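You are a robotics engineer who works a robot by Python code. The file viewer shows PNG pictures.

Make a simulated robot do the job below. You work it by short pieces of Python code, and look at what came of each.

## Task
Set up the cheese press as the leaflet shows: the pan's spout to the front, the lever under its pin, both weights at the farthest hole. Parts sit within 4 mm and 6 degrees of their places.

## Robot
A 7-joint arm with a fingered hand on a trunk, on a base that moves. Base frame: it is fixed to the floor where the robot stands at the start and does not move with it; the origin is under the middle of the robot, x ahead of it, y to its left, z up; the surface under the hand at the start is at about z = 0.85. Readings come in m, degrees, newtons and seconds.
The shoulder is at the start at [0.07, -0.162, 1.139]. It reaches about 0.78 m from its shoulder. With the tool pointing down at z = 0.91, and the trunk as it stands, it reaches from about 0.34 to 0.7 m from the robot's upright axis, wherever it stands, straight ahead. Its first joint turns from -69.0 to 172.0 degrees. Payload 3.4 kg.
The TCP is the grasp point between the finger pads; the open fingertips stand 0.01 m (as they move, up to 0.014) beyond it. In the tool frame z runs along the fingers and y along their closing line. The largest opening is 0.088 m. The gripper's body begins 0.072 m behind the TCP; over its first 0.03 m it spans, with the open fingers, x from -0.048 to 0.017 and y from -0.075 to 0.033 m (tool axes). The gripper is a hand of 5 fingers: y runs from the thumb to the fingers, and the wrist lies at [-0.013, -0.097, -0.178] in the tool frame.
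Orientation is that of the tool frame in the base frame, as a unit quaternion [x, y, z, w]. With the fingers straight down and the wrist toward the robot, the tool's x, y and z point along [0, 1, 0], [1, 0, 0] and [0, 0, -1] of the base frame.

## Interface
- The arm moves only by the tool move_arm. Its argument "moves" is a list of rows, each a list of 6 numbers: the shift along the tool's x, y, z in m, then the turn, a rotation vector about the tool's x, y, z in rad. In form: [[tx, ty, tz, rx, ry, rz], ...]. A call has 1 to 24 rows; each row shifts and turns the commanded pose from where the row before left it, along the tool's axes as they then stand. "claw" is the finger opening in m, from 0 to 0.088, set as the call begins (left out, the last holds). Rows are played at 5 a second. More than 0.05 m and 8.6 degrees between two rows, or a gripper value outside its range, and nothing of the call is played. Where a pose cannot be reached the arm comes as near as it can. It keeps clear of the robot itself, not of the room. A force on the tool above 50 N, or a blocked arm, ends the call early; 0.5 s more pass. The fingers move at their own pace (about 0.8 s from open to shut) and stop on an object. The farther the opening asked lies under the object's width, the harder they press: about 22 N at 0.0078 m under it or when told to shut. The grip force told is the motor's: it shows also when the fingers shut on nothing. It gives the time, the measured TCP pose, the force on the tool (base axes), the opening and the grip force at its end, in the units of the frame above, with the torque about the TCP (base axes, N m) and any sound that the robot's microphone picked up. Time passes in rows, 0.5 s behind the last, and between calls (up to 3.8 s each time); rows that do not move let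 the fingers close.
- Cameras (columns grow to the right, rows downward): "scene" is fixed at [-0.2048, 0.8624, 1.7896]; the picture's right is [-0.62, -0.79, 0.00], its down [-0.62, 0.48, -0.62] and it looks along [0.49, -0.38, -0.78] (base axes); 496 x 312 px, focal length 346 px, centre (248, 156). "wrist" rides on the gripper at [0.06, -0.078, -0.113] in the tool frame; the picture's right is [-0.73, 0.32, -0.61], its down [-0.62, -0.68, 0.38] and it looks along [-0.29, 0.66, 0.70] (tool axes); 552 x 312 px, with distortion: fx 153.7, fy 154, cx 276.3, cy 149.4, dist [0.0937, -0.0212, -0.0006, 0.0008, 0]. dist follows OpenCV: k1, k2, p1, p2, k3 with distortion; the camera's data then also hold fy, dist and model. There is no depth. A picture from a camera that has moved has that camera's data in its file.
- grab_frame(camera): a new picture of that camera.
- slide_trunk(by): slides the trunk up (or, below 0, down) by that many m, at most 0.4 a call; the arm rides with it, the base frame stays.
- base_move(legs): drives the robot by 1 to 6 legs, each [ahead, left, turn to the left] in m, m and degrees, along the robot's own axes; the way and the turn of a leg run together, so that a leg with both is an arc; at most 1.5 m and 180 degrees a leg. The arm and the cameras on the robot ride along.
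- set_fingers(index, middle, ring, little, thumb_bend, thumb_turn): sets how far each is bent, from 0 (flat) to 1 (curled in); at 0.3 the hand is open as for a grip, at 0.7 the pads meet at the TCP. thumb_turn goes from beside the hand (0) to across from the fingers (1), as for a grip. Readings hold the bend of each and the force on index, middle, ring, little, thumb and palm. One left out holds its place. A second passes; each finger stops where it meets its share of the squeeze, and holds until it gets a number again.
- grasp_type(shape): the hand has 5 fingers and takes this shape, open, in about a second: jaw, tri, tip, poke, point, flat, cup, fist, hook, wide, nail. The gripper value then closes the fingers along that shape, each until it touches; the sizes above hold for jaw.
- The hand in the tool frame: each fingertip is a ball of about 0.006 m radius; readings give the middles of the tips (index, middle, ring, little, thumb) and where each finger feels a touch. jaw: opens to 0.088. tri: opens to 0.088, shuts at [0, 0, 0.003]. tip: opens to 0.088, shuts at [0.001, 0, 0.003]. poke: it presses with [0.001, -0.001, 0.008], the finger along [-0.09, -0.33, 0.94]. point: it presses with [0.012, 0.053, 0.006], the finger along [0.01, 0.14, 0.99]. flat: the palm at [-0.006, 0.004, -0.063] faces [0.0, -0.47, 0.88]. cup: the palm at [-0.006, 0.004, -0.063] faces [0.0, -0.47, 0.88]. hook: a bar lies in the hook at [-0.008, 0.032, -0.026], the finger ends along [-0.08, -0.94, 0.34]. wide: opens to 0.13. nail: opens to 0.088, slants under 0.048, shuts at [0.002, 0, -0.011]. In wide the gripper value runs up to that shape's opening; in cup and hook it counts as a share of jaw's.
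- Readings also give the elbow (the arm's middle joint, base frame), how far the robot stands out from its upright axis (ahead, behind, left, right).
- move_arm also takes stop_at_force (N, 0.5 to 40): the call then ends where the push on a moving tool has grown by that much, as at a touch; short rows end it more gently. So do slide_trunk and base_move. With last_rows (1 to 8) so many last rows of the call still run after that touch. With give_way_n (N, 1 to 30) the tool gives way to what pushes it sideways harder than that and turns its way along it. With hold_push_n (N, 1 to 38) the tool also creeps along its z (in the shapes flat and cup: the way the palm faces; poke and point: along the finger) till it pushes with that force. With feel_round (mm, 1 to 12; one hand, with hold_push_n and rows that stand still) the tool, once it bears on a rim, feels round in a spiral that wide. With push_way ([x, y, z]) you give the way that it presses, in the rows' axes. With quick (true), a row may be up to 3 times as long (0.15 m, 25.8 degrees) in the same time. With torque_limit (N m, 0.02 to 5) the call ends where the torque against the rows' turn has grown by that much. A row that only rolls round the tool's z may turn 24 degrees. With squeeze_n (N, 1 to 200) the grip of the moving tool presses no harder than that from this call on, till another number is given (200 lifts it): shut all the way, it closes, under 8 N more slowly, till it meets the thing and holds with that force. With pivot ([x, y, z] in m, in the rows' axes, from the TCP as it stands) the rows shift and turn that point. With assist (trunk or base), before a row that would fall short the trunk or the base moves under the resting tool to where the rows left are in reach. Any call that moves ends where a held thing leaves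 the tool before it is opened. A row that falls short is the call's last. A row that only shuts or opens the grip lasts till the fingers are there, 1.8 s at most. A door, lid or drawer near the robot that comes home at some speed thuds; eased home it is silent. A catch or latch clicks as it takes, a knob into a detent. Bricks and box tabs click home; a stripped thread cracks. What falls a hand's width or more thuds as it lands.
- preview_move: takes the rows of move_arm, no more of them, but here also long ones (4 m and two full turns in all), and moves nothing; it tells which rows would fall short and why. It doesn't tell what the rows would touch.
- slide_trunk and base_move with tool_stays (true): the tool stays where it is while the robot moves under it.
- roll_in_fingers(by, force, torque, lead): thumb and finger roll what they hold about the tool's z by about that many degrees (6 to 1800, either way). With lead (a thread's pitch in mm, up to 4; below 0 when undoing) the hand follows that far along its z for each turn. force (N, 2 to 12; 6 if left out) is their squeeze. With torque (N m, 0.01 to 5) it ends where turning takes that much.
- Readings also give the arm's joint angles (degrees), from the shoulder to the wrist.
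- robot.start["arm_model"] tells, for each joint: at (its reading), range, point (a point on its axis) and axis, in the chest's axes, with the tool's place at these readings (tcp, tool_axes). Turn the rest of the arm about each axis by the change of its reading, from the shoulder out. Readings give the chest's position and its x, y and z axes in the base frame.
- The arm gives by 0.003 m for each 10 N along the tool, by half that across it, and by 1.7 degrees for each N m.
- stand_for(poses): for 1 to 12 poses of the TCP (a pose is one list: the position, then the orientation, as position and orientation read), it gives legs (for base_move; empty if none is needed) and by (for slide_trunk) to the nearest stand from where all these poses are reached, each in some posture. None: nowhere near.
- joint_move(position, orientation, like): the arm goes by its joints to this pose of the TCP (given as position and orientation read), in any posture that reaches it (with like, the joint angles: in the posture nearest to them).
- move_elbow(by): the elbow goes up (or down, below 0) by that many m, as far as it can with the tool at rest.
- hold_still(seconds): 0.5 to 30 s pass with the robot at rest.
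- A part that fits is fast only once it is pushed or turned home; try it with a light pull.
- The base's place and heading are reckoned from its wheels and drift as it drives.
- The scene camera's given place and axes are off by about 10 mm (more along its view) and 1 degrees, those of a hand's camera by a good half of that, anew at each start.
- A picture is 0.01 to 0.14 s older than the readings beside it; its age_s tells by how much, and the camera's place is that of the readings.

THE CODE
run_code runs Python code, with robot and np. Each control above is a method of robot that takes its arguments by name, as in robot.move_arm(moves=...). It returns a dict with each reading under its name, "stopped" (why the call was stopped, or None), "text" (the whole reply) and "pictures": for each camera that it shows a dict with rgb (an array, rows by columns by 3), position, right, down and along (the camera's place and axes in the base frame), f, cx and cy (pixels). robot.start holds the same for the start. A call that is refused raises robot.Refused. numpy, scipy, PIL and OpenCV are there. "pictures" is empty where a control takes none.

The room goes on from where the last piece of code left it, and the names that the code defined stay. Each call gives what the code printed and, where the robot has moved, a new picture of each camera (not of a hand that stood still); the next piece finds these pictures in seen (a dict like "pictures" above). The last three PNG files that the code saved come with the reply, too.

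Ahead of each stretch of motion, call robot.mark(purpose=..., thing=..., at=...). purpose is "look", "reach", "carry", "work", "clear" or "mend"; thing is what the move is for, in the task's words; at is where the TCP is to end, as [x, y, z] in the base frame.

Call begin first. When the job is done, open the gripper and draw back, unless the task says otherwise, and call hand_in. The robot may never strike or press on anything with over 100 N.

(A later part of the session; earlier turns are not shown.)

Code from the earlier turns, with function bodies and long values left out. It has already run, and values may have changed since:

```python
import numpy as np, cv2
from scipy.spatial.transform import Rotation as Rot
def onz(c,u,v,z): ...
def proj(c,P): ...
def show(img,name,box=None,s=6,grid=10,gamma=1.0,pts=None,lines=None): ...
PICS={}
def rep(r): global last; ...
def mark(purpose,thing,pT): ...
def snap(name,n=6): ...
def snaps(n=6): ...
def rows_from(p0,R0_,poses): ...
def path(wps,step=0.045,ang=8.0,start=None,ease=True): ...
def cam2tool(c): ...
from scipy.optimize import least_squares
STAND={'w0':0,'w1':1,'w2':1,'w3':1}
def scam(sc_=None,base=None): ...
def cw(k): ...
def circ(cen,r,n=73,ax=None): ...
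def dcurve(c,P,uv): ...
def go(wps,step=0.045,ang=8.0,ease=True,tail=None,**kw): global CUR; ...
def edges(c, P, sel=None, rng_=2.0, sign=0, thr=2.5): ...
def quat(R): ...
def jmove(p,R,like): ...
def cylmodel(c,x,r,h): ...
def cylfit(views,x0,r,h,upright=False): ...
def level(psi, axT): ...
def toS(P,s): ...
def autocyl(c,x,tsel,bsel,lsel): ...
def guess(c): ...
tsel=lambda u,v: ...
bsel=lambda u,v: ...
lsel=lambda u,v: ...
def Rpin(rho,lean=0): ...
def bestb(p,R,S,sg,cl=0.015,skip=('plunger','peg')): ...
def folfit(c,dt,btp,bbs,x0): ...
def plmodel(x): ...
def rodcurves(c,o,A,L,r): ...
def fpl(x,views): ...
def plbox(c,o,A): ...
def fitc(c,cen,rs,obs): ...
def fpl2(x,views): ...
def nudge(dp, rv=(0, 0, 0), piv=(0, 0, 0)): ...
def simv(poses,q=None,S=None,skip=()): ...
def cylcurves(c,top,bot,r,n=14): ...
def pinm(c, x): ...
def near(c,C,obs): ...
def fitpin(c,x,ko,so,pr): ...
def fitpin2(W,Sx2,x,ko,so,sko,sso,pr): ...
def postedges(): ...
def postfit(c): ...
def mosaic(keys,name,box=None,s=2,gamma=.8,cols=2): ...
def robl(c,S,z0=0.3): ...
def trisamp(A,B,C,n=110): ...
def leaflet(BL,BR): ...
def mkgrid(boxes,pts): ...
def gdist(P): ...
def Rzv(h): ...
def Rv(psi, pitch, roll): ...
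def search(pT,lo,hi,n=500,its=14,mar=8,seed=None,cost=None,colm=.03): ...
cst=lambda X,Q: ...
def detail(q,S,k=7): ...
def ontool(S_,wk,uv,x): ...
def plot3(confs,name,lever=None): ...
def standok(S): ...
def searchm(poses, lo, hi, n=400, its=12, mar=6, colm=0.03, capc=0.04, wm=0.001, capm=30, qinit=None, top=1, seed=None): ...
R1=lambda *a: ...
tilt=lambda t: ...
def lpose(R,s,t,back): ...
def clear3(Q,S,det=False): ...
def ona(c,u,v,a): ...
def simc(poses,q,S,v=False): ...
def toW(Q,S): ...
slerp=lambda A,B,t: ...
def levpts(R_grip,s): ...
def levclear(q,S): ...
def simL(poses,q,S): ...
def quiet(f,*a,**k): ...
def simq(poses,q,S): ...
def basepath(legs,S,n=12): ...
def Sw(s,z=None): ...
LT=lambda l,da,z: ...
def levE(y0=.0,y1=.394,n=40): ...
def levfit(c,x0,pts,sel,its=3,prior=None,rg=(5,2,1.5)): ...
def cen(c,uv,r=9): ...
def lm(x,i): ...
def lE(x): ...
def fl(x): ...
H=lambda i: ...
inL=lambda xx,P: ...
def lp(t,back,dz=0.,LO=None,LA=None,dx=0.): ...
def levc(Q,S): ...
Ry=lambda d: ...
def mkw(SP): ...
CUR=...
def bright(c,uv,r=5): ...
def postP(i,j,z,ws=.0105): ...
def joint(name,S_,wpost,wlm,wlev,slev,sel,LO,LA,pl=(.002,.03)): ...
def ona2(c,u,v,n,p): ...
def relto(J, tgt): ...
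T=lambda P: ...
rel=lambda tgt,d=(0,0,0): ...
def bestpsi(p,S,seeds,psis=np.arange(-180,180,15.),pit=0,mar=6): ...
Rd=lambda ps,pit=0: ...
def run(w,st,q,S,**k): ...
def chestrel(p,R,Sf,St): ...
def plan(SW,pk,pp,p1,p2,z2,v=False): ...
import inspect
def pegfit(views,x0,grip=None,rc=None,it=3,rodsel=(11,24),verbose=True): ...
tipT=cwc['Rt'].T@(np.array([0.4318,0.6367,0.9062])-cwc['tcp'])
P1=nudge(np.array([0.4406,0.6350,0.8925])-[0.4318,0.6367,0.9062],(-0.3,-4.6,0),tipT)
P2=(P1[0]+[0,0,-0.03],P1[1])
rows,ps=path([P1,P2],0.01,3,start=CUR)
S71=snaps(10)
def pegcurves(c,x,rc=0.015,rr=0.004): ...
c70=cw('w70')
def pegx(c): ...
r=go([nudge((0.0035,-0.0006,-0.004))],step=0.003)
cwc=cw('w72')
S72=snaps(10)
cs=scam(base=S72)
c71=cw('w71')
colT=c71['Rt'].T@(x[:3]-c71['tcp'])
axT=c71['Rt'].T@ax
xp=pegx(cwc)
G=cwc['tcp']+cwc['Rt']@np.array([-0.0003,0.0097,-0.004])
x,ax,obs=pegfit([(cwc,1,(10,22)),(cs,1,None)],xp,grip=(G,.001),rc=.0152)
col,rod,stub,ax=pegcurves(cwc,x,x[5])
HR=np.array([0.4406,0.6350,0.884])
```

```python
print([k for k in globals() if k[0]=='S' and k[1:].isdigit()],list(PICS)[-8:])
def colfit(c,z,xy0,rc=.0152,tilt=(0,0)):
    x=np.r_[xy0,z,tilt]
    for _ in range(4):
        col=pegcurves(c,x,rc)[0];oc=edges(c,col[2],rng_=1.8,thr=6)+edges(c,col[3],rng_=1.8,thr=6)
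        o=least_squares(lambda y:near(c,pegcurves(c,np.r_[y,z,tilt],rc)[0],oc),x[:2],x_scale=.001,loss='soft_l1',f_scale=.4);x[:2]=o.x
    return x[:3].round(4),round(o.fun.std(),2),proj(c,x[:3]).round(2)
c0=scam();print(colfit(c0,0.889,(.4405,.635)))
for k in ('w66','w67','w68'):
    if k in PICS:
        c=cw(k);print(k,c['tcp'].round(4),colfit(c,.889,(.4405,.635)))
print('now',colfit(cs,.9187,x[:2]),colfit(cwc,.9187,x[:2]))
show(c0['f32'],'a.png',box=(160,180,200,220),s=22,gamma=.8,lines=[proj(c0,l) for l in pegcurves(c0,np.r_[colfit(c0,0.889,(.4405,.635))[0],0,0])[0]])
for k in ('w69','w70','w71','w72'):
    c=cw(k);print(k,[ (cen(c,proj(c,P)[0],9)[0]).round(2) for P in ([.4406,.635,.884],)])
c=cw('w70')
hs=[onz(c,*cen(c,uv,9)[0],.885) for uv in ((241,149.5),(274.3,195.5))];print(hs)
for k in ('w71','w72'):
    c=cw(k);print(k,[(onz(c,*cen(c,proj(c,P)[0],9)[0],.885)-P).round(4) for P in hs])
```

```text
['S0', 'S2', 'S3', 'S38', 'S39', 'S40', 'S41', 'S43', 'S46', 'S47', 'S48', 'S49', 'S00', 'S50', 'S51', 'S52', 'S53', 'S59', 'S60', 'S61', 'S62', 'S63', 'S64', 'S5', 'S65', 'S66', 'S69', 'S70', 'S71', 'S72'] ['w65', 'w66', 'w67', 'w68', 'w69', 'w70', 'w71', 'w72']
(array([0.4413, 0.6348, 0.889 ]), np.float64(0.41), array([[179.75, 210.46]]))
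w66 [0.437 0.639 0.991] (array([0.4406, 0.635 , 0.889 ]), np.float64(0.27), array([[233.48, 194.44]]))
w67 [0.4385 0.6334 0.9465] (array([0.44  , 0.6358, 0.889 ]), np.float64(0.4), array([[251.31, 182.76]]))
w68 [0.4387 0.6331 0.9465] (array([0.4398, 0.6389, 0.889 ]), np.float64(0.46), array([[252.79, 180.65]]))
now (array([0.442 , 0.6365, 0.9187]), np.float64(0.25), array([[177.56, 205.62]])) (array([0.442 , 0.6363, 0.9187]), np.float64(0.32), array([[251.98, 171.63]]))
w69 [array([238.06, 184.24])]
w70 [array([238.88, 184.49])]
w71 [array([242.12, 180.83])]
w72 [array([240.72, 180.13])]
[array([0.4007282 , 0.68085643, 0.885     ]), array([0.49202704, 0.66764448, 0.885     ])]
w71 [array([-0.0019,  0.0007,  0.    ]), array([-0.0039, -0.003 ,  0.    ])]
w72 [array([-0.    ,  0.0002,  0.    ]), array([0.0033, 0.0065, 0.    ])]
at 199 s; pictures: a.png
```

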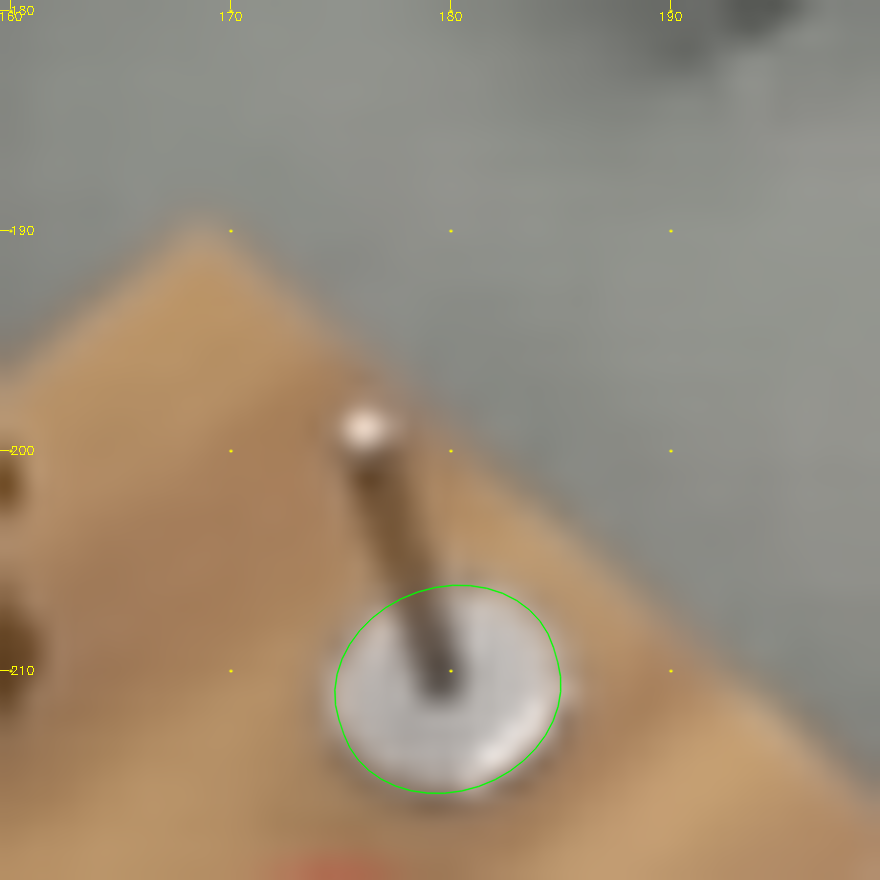

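```python
A_=nudge((-0.0004,-0.0025,0.0))
rows=rows_from(*CUR,[A_,A_]+[(A_[0]+[0,0,-0.003*k],A_[1]) for k in range(1,5)])
r=rep(robot.move_arm(moves=rows,stop_at_force=2.0));CUR=(A_[0]+[0,0,-0.012],A_[1])
c=snap('w73',10);STAND['w73']=5;cwc=cw('w73');S73=snaps(10);cs=scam(base=S73)
c72=cw('w72');colT=c72['Rt'].T@(x[:3]-c72['tcp']);axT=c72['Rt'].T@ax
xp=pegx(cwc);print('pred',xp.round(4),cwc['tcp'])
G=cwc['tcp']+cwc['Rt']@np.array([-0.0003,0.0097,-0.004])
x,ax,obs=pegfit([(cwc,1,(10,22)),(cs,1,None)],xp,grip=(G,.001),rc=.0152)
col,rod,stub,ax=pegcurves(cwc,x,x[5])
show(cwc['f32'],'a.png',box=(225,145,295,200),s=14,gamma=.7,lines=[proj(cwc,l) for l in col+rod+stub+[circ(HR,.0045)]])
show(cs['f32'],'c.png',box=(160,180,200,220),s=22,gamma=.8)
```

```text
t 200.7 stop None p [0.4376 0.6218 0.9604] psi 105.2 z [ 0.08  -0.    -0.997] F [-0.6 -0.4 -0.7] T [0.03 0.01 0.01] w 0.0 gf 8.8
   q [60.2, 10.8, -111.3, 81.7, 43.3, -28.2, 19.9] S [ 0.142  0.321 29.323  1.44 ] ff [0.4, 3.9, 0.0, 0.1, 0.0, 0.0]
    ['touch: [[0.0034, 0.0102, -0.0066], [-0.0041, 0.0088, -0.0009], -, -, -]', "joints allow a turn about the tool's z of: [80.0, -10.0]"]
pred [0.4429 0.6337 0.9058 0.0365 0.0173] [0.44649827 0.62205505 0.9613794 ]
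collar [0.4427 0.634  0.905 ] ax [ 0.023 -0.041  0.999] tilt 2.7 rc 0.0152 tip [0.4421 0.6351 0.877 ] rms 0.32
at 201 s; pictures: scene, wrist, a.png, c.png
```

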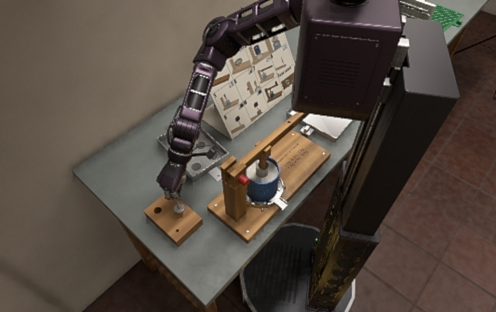

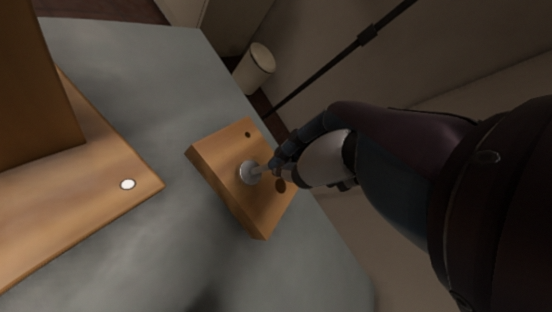

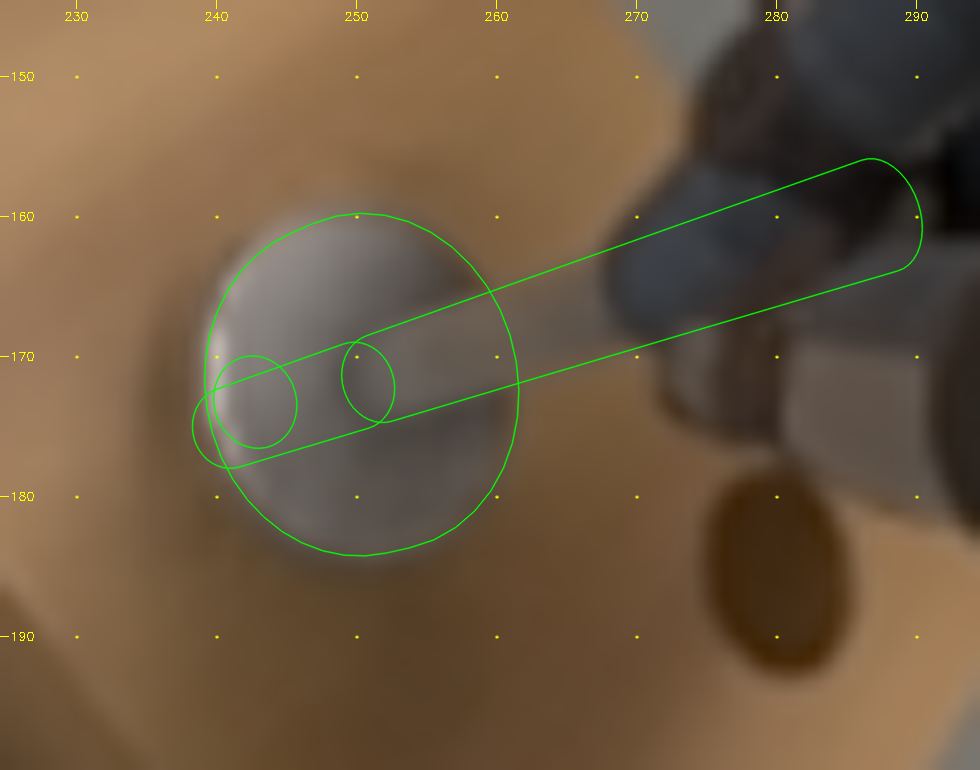

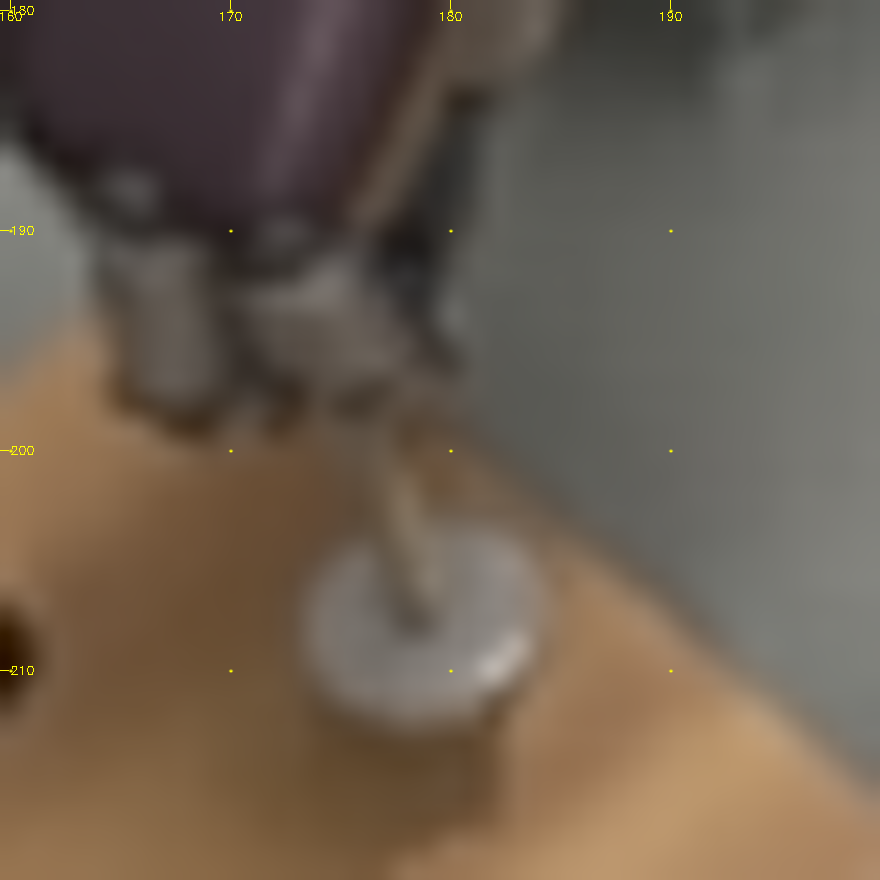

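```python
r=go([nudge((-0.0028,0.003,-0.0155))],step=0.005,ease=False,stop_at_force=2.5)
print(r.get('touch'))
if abs(r['force'][2])<4:
    r=rep(robot.grasp_type(shape='tip'));print(r['fingertips'],r['bend'])
c=snap('w74',10);STAND['w74']=5;cwc=cw('w74');S74=snaps(10);cs=scam(base=S74)
x,ax,obs=pegfit([(cwc,1,(10,26)),(cs,1,None)],np.array([.4408,.635,.889,0,0]),rc=.0152)
col,rod,stub,ax=pegcurves(cwc,x,x[5]);print(cwc['tcp'])
show(cwc['f32'],'a.png',box=(215,125,335,215),s=9,gamma=.7,lines=[proj(cwc,l) for l in col+rod])
show(cs['f32'],'c.png',box=(140,170,210,235),s=13,gamma=.8)
```

```text
t 202.0 stop None p [0.4337 0.6246 0.947 ] psi 105.2 z [ 0.08  -0.    -0.997] F [-0.5 -0.3 -0.1] T [ 0.    0.01 -0.01] w 0.0 gf 9.1
   q [58.3, 9.2, -111.7, 78.0, 43.0, -26.5, 19.0] S [ 0.142  0.321 29.323  1.44 ] ff [0.3, 3.7, 0.1, 0.0, 0.0, 0.0]
    ['touch: [[0.003, 0.01, -0.0069], [-0.0043, 0.0094, -0.0008], -, -, -]', "joints allow a turn about the tool's z of: [80.0, -10.0]"]
   err mm [-4.4  4.   0.7] deg 0.3
[[0.003, 0.01, -0.0069], [-0.0043, 0.0094, -0.0008], None, None, None]
t 202.9 stop None p [0.4338 0.6247 0.947 ] psi 105.2 z [ 0.08  -0.    -0.997] F [ 0.2 -0.   0.7] T [-0.01 -0.02  0.05] w 0.0806 gf 0.0
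   q [58.3, 9.2, -111.6, 78.0, 43.0, -26.5, 19.0] S [ 0.142  0.321 29.323  1.44 ] ff [0.0, 0.1, 0.0, 0.1, 0.0, 0.0]
[[0.0021, 0.0456, 0.0027], [-0.0077, -0.0036, -0.0363], [-0.0216, -0.0052, -0.0488], [-0.0313, -0.0058, -0.0551], [0.0002, -0.046, 0.003]] [0.32, 0.91, 0.97, 0.99, 0.32, 0.98]
collar [0.4386 0.635  0.8912] ax [0.009 0.028 1.   ] tilt 1.7 rc 0.0152 tip [0.4384 0.6342 0.8632] rms 0.44
[0.44137156 0.62650608 0.94587557]
at 203 s; pictures: scene, wrist, a.png, c.png
```

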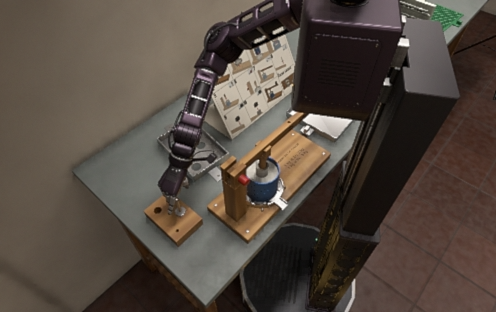

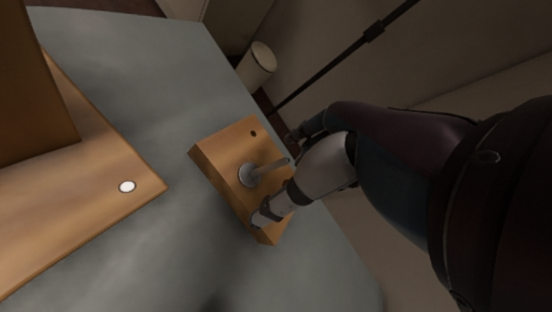

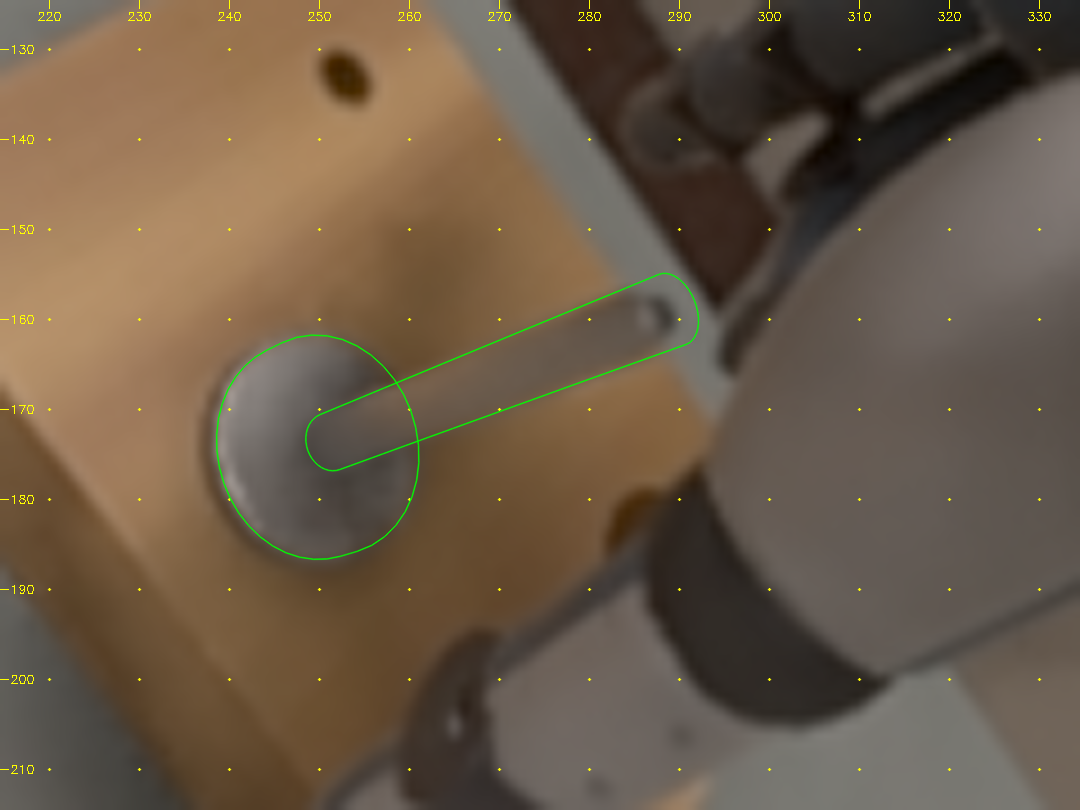

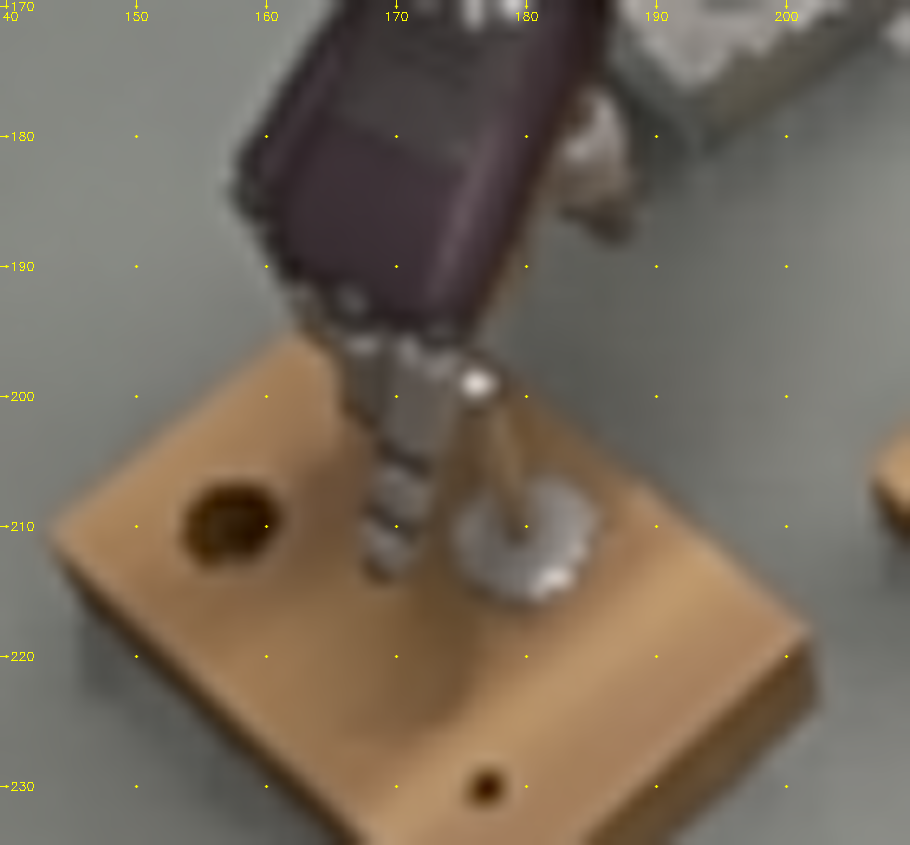

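```python
def pegup(c,z,xy0,rs=(8,25),rc=.0152):
    x=np.r_[xy0,z,0,0]
    for _ in range(3):
        col,rod,_,_=pegcurves(c,x,rc);oc=edges(c,col[2],rng_=1.8,thr=6)+edges(c,col[3],rng_=1.8,thr=6)
        orr=[edges(c,rod[i],sel=range(*rs),rng_=1.5,thr=4) for i in (0,1)]
        def f(y):
            col,rod,_,_=pegcurves(c,np.r_[y,z,0,0],rc);return np.concatenate([near(c,col,oc)]+[dcurve(c,rod[i],orr[i]) for i in (0,1) if orr[i]])
        o=least_squares(f,x[:2],x_scale=.001,loss='soft_l1',f_scale=.4);x[:2]=o.x
    return x[:3],o.fun.std()
for z in (.887,.889,.891): print(pegup(cwc,z,(.439,.635)))
pg=pegup(cwc,.889,(.439,.635))[0]
Rt_=Rd(105);tgt=np.array([pg[0],pg[1],0.937])-Rt_@np.array([0.001,0,0])
rv=np.degrees(Rot.from_matrix(Rt_@cwc['Rt'].T).as_rotvec());print(tgt,tgt-cwc['tcp'],rv)
mark('reach','peg',toS(tgt,5))
r=go([nudge(tgt-cwc['tcp'],rv)],step=0.005,ang=2.0,claw=0.024)
print(r['fingertips'])
c=snap('w75',10);STAND['w75']=5;cwc=cw('w75');S75=snaps(10);cs=scam(base=S75)
pg=pegup(cwc,.889,pg[:2],rs=(12,25))[0];print(pg,cwc['tcp'],'in tool',cwc['Rt'].T@(np.r_[pg[:2],cwc['tcp'][2]-.003]-cwc['tcp']))
col,rod,stub,ax=pegcurves(cwc,np.r_[pg,0,0],.0152)
tp=cwc['tcp']+np.array(r['fingertips'])[[0,4]]@cwc['Rt'].T
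show(cwc['f32'],'a.png',box=(235,135,325,210),s=12,gamma=.7,lines=[proj(cwc,l) for l in col+rod],pts=proj(cwc,tp))
show(cs['f32'],'c.png',box=(140,170,210,235),s=13,gamma=.8,pts=proj(cs,tp))
```

```text
(array([0.43937212, 0.63729369, 0.887     ]), np.float64(0.37612888233633607))
(array([0.43898114, 0.63615089, 0.889     ]), np.float64(0.34340759857224307))
(array([0.43856015, 0.63502227, 0.891     ]), np.float64(0.36100488018731064))
[0.43994707 0.63640971 0.937     ] [-0.00142449  0.00990363 -0.00887557] [ 0.31540979  4.681624   -0.30720325]
t 204.3 stop None p [0.432  0.6354 0.9393] psi 104.7 z [ 0.004  0.002 -1.   ] F [ 0.1 -0.8 -0.3] T [-0.01 -0.01 -0.02] w 0.0262 gf 1.7
   q [61.4, 5.1, -118.6, 71.2, 56.2, -17.4, 15.4] S [ 0.141  0.321 29.323  1.44 ] ff [0.0, 0.0, 0.1, 0.0, 0.1, 0.1]
    ["joints allow a turn about the tool's z of: [80.0, 0.0]"]
   err mm [-4.7  5.   1.9] deg 0.3
[[0.0008, 0.0131, 0.0015], [-0.0066, -0.0033, -0.0417], [-0.0217, -0.0059, -0.0479], [-0.0309, -0.0068, -0.0535], [0.0011, -0.0168, 0.002]]
[0.44021106 0.63416765 0.889     ] [0.44142367 0.63542388 0.93878634] in tool [ 0.00150323 -0.00089217  0.00299881]
at 204 s; pictures: scene, wrist, a.png, c.png
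```

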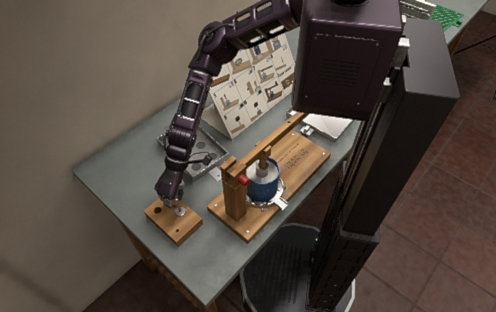

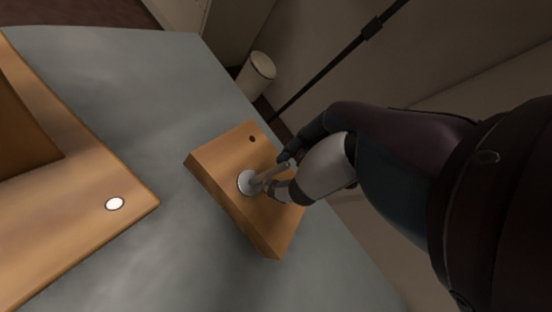

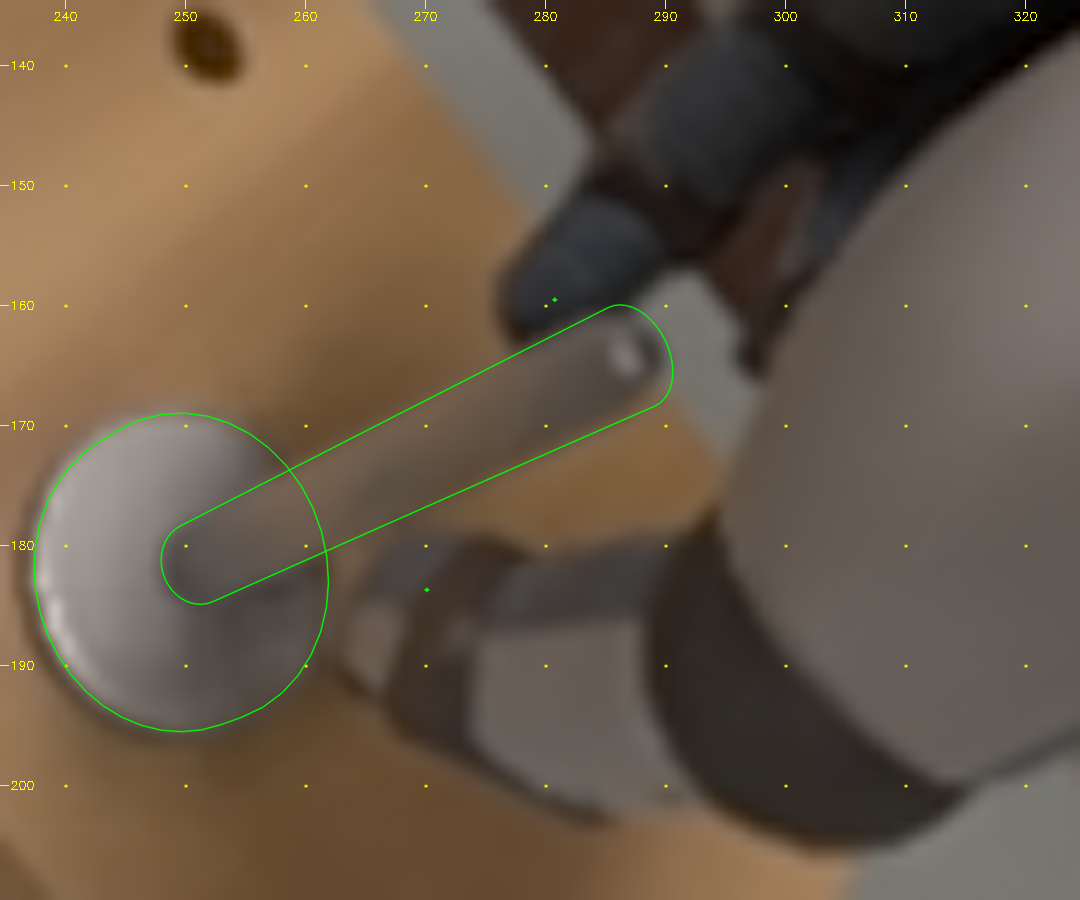

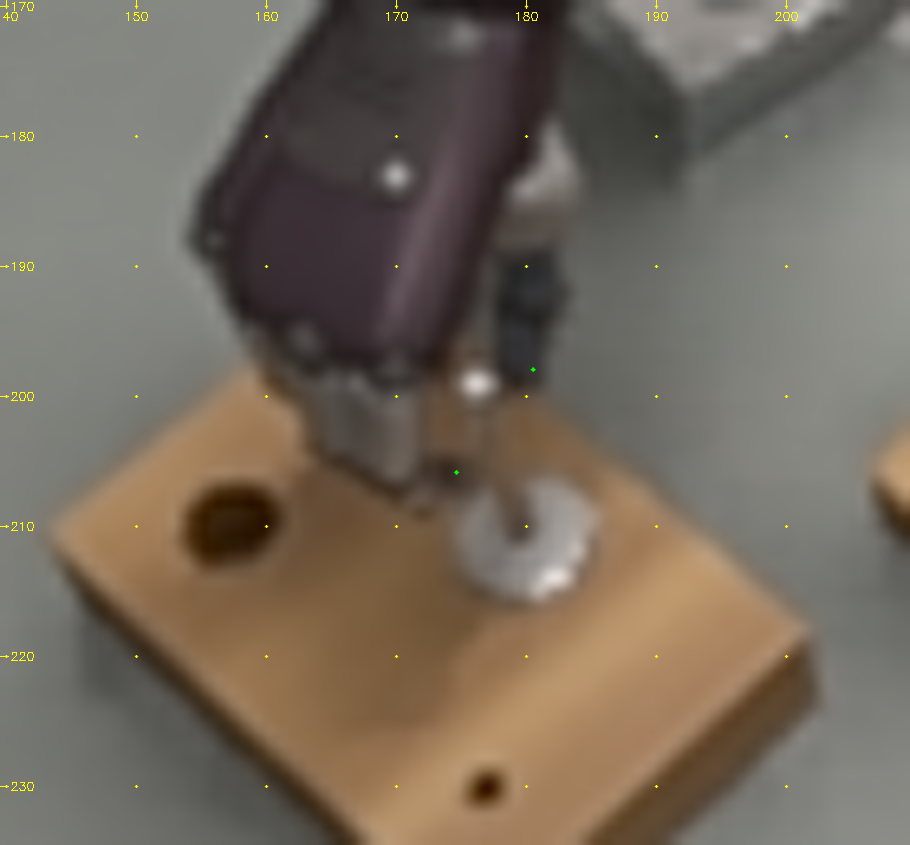

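```python
r=rep(robot.move_arm(moves=[[0]*6]*2,claw=0.0,squeeze_n=10))
print(r['fingertips'],r['bend'])
c=snap('w76',10);STAND['w76']=5;cwc=cw('w76')
pg=pegup(cwc,.889,pg[:2],rs=(12,25))[0];print(pg,cwc['tcp'],'in tool',cwc['Rt'].T@(np.r_[pg[:2],cwc['tcp'][2]-.003]-cwc['tcp']))
col,rod,stub,ax=pegcurves(cwc,np.r_[pg,0,0],.0152)
tp=cwc['tcp']+np.array(r['fingertips'])[[0,4]]@cwc['Rt'].T
show(cwc['f32'],'a.png',box=(235,135,325,210),s=12,gamma=.7,lines=[proj(cwc,l) for l in col+rod],pts=proj(cwc,tp))
```

```text
t 206.2 stop None p [0.4323 0.6354 0.9392] psi 104.7 z [ 0.004  0.002 -1.   ] F [-0.1 -0.3  0.7] T [ 0.01 -0.01 -0.01] w 0.0007 gf 4.0
   q [61.4, 5.2, -118.6, 71.2, 56.1, -17.5, 15.4] S [ 0.142  0.321 29.323  1.44 ] ff [0.0, 0.1, 0.0, 0.0, 0.7, 0.0]
    ['mean force: [0.18, 0.16, 0.13]', 'touch: [-, -, -, -, [0.0047, -0.0027, 0.0033]]', "joints allow a turn about the tool's z of: [80.0, 0.0]"]
[[0.0007, 0.0072, 0.0031], [-0.007, -0.0039, -0.0397], [-0.0214, -0.0055, -0.047], [-0.0295, -0.0079, -0.0527], [-0.0006, -0.0049, 0.0023]] [0.69, 0.93, 0.96, 0.97, 0.7, 1.0]
[0.43860366 0.63462617 0.889     ] [0.44175722 0.63542569 0.93885758] in tool [3.26222071e-03 4.70621590e-05 2.98996153e-03]
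at 206 s; pictures: scene, wrist, a.png
```

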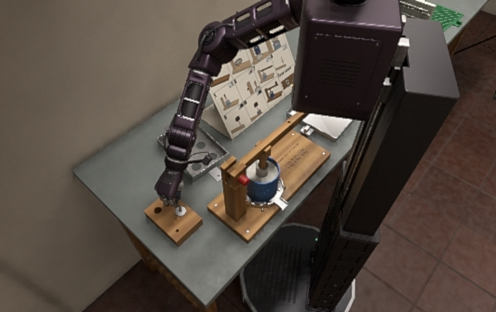

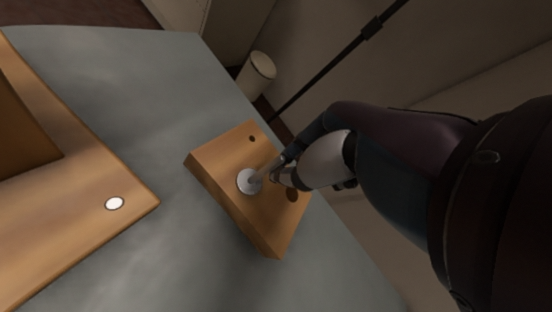

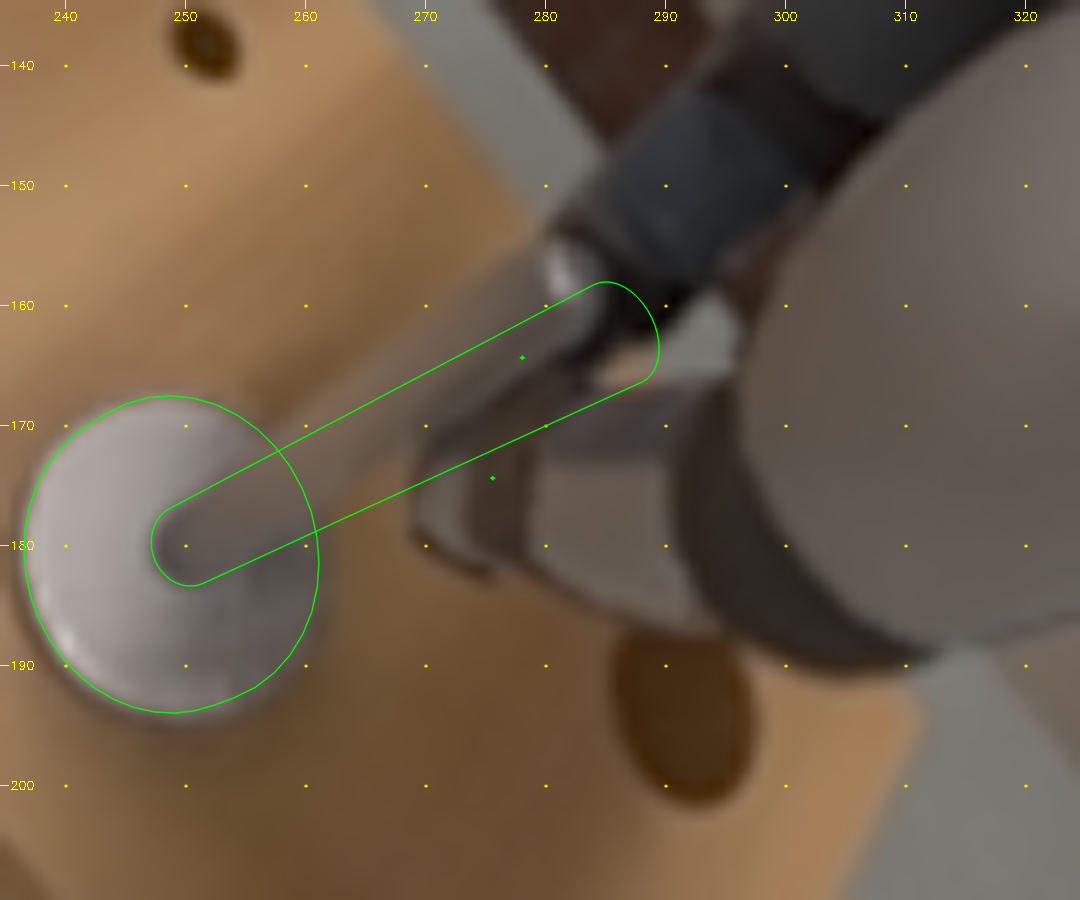

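```python
mark('mend','peg, three-finger grip',toS(tgt,5))
r=rep(robot.grasp_type(shape='tri'));print(r['fingertips'],r['bend'])
c=snap('w77',10);STAND['w77']=5;cwc=cw('w77');S77=snaps(10);cs=scam(base=S77)
pg=pegup(cwc,.889,(.440,.635),rs=(12,25))[0];print(pg,cwc['tcp'],'in tool',cwc['Rt'].T@(np.r_[pg[:2],cwc['tcp'][2]-.003]-cwc['tcp']))
x,ax,obs=pegfit([(cwc,1,(10,26)),(cs,1,None)],np.r_[pg,0,0],rc=.0152)
col,rod,stub,ax=pegcurves(cwc,np.r_[pg,0,0],.0152)
tp=cwc['tcp']+np.array(r['fingertips'])[[0,1,4]]@cwc['Rt'].T
show(cwc['f32'],'a.png',box=(225,125,325,225),s=10,gamma=.7,lines=[proj(cwc,l) for l in col+rod],pts=proj(cwc,tp))
show(cs['f32'],'c.png',box=(140,170,210,235),s=13,gamma=.8,pts=proj(cs,tp))
```

```text
t 207.2 stop None p [0.4319 0.6354 0.9391] psi 104.7 z [ 0.004  0.002 -1.   ] F [ 0.4 -0.2 -0.3] T [ 0.01 -0.    0.  ] w 0.0796 gf 0.0
   q [61.4, 5.2, -118.5, 71.2, 56.1, -17.5, 15.4] S [ 0.141  0.321 29.323  1.44 ] ff [0.1, 0.0, 0.0, 0.1, 0.1, 0.0]
[[0.0074, 0.047, 0.0031], [-0.0081, 0.044, 0.004], [-0.0214, -0.0055, -0.047], [-0.0299, -0.0067, -0.0522], [-0.0003, -0.0484, 0.0017]] [0.33, 0.35, 0.95, 0.96, 0.33, 0.95]
[0.44019735 0.63417072 0.889     ] [0.44131553 0.63539393 0.93864525] in tool [ 0.00140278 -0.00088345  0.00299972]
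collar [0.4404 0.6344 0.8888] ax [-0.006  0.001  1.   ] tilt 0.3 rc 0.0152 tip [0.4406 0.6344 0.8608] rms 0.45
at 207 s; pictures: scene, wrist, a.png, c.png
```

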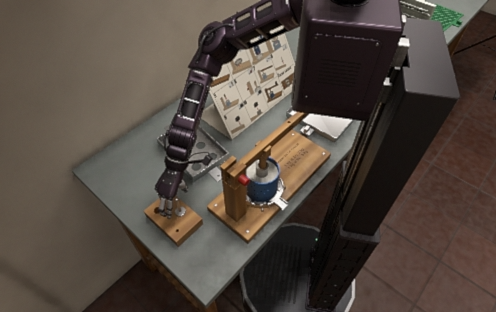

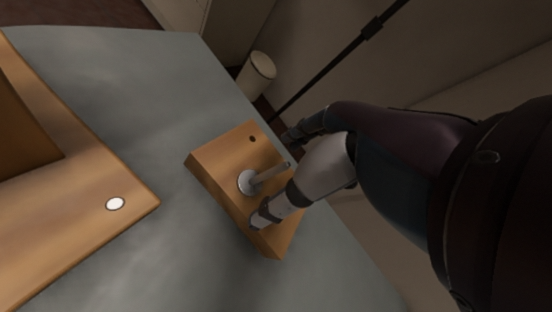

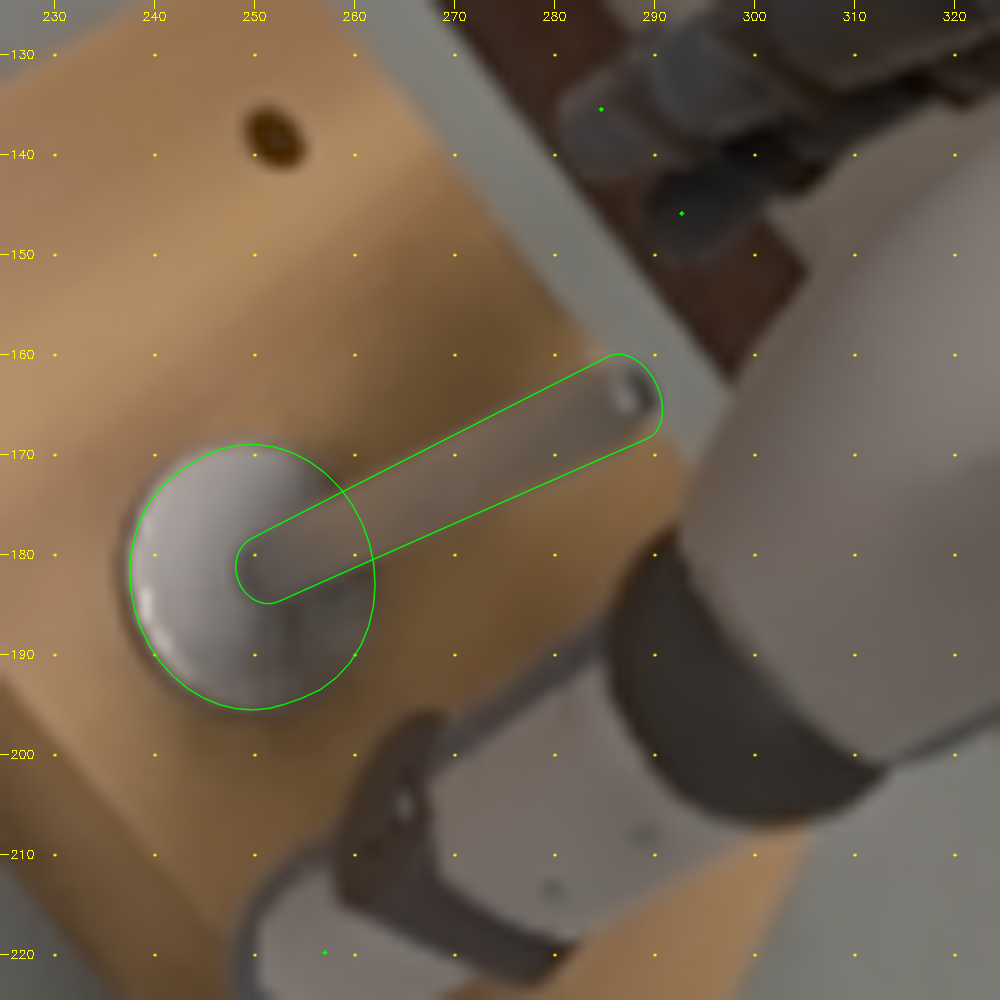

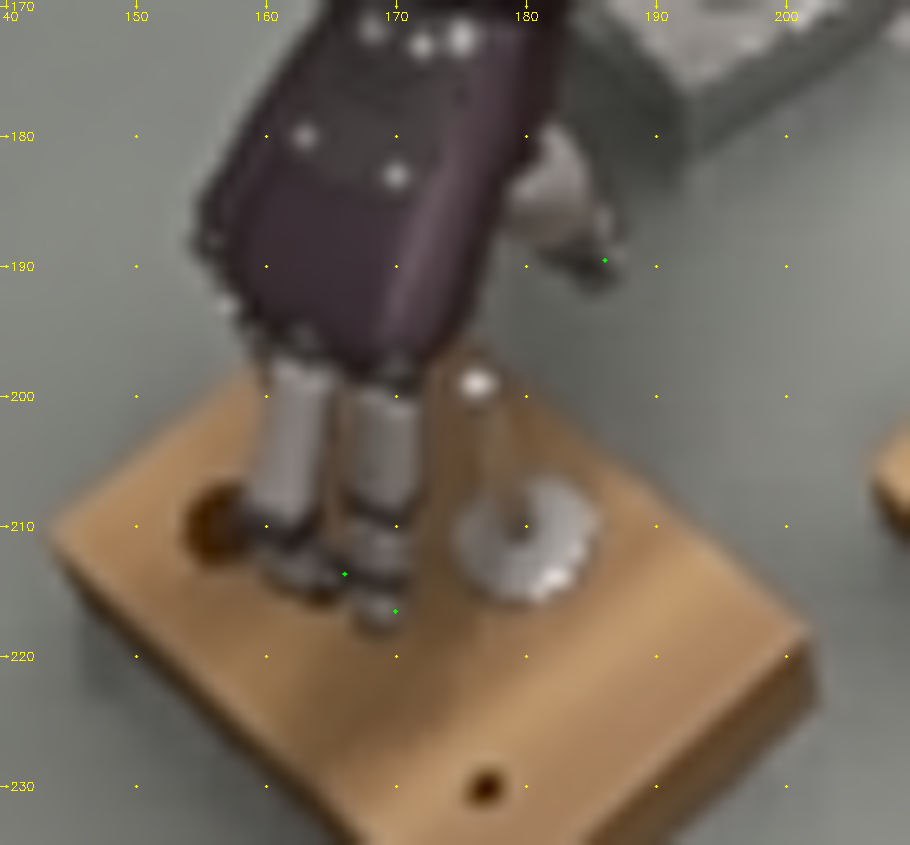

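```python
d=cwc['Rt']@np.array([0.0027,-0.002,0.002])
N_=nudge(d)
r=rep(robot.move_arm(moves=rows_from(*CUR,[N_])+[[0]*6]*5,claw=0.0,squeeze_n=3));CUR=N_
print(r['fingertips'],r['bend'])
c=snap('w78',10);STAND['w78']=5;cwc=cw('w78');S78=snaps(10);cs=scam(base=S78)
x,ax,obs=pegfit([(cwc,1,(6,15)),(cs,1,None)],np.r_[pg,0,0],rc=.0152)
print('in tool',cwc['Rt'].T@(x[:3]+ax*0.045-cwc['tcp']))
col,rod,stub,ax=pegcurves(cwc,x,.0152)
tp=cwc['tcp']+np.array(r['fingertips'])[[0,1,4]]@cwc['Rt'].T
show(cwc['f32'],'a.png',box=(235,135,325,210),s=12,gamma=.7,lines=[proj(cwc,l) for l in col+rod],pts=proj(cwc,tp))
```

```text
t 208.9 stop None p [0.4313 0.6327 0.937 ] psi 104.5 z [ 0.006  0.002 -1.   ] F [-0.2 -0.7  0.1] T [ 0.01 -0.01 -0.02] w 0.0451 gf 0.0
   q [60.6, 5.7, -117.9, 71.7, 54.5, -17.9, 16.0] S [ 0.141  0.321 29.323  1.44 ] ff [0.0, 0.0, 0.1, 0.0, 0.0, 0.0]
    ['mean force: [-0.1, 0.01, -0.14]', "joints allow a turn about the tool's z of: [80.0, 0.0]"]
[[0.0071, 0.0298, 0.0036], [-0.0075, 0.0249, 0.0038], [-0.0214, -0.0055, -0.047], [-0.0299, -0.0067, -0.0522], [-0.0001, -0.0292, 0.0034]] [0.48, 0.53, 0.95, 0.96, 0.47, 1.0]
collar [0.4384 0.6343 0.8918] ax [0.011 0.046 0.999] tilt 2.7 rc 0.0152 tip [0.4381 0.633  0.8638] rms 0.44
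in tool [-0.00160558  0.00181679 -0.00076748]
at 210 s; pictures: scene, wrist, a.png
```

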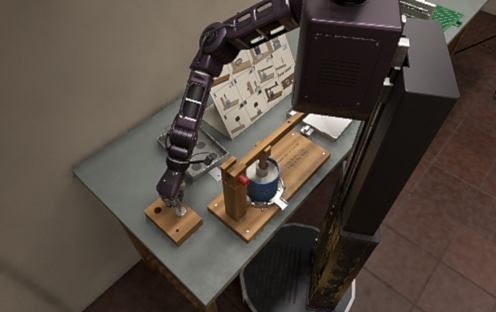

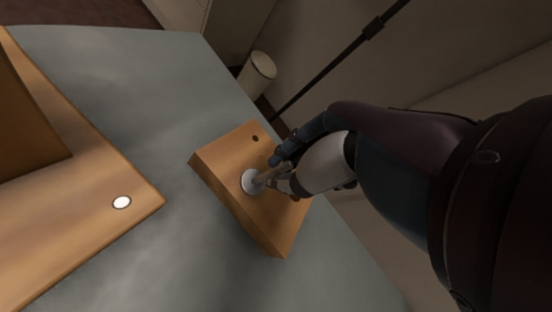

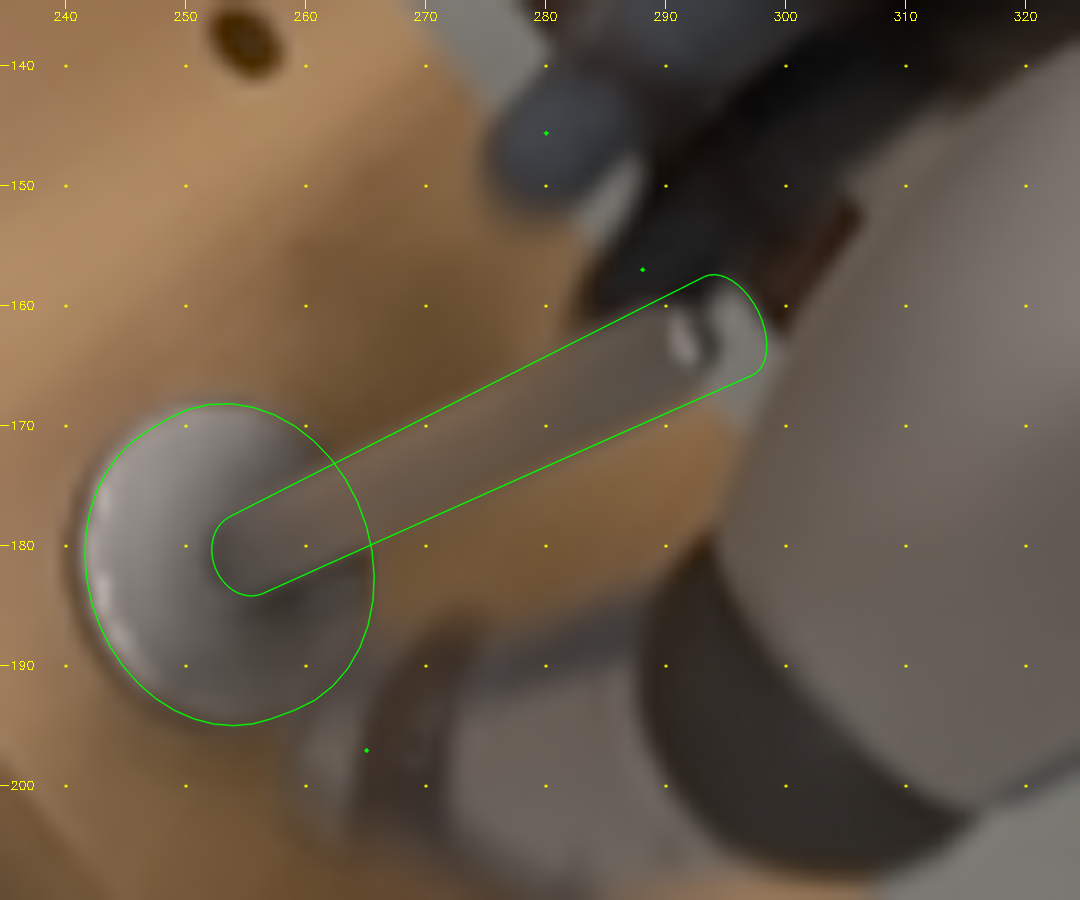

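```python
r=rep(robot.hold_still(seconds=1.0))
print(r['fingertips'],r['bend'])
c=snap('w79',10);STAND['w79']=5;cwc=cw('w79');S79=snaps(10);cs=scam(base=S79)
x,ax,obs=pegfit([(cwc,1,(12,19)),(cs,1,None)],np.r_[.4404,.6344,.889,0,0],rc=.0152)
print('in tool',cwc['Rt'].T@(x[:3]+ax*0.045-cwc['tcp']))
col,rod,stub,ax=pegcurves(cwc,x,.0152)
tp=cwc['tcp']+np.array(r['fingertips'])[[0,1,4]]@cwc['Rt'].T
show(cwc['f32'],'a.png',box=(235,135,325,210),s=12,gamma=.7,lines=[proj(cwc,l) for l in col+rod],pts=proj(cwc,tp))
```

```text
t 211.3 stop None p [0.4313 0.6327 0.9369] psi 104.5 z [ 0.006  0.002 -1.   ] F [-0.1 -0.3 -0.2] T [0.01 0.04 0.01] w 0.0 gf 3.4
   q [60.6, 5.7, -117.9, 71.7, 54.5, -17.9, 16.0] S [ 0.141  0.321 29.323  1.44 ] ff [2.6, 1.0, 0.1, 0.0, 2.5, 0.0]
    ['mean force: [0.19, -0.1, -0.36]', 'touch: [[0.0037, 0.0022, 0.0036], [-0.0019, 0.0, 0.0016], -, -, [-0.0001, -0.0038, 0.0022]]']
[[0.0083, 0.0041, 0.0043], [-0.0076, -0.0005, 0.003], [-0.0204, -0.0054, -0.0503], [-0.0307, -0.0063, -0.055], [0.0002, -0.0092, 0.002]] [0.67, 0.72, 0.98, 0.99, 0.68, 1.0]
collar [0.4383 0.6344 0.8906] ax [0.096 0.036 0.995] tilt 5.9 rc 0.0152 tip [0.4357 0.6334 0.8627] rms 0.46
in tool [-0.00504379  0.00057484  0.00051715]
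at 211 s; pictures: scene, wrist, a.png
```

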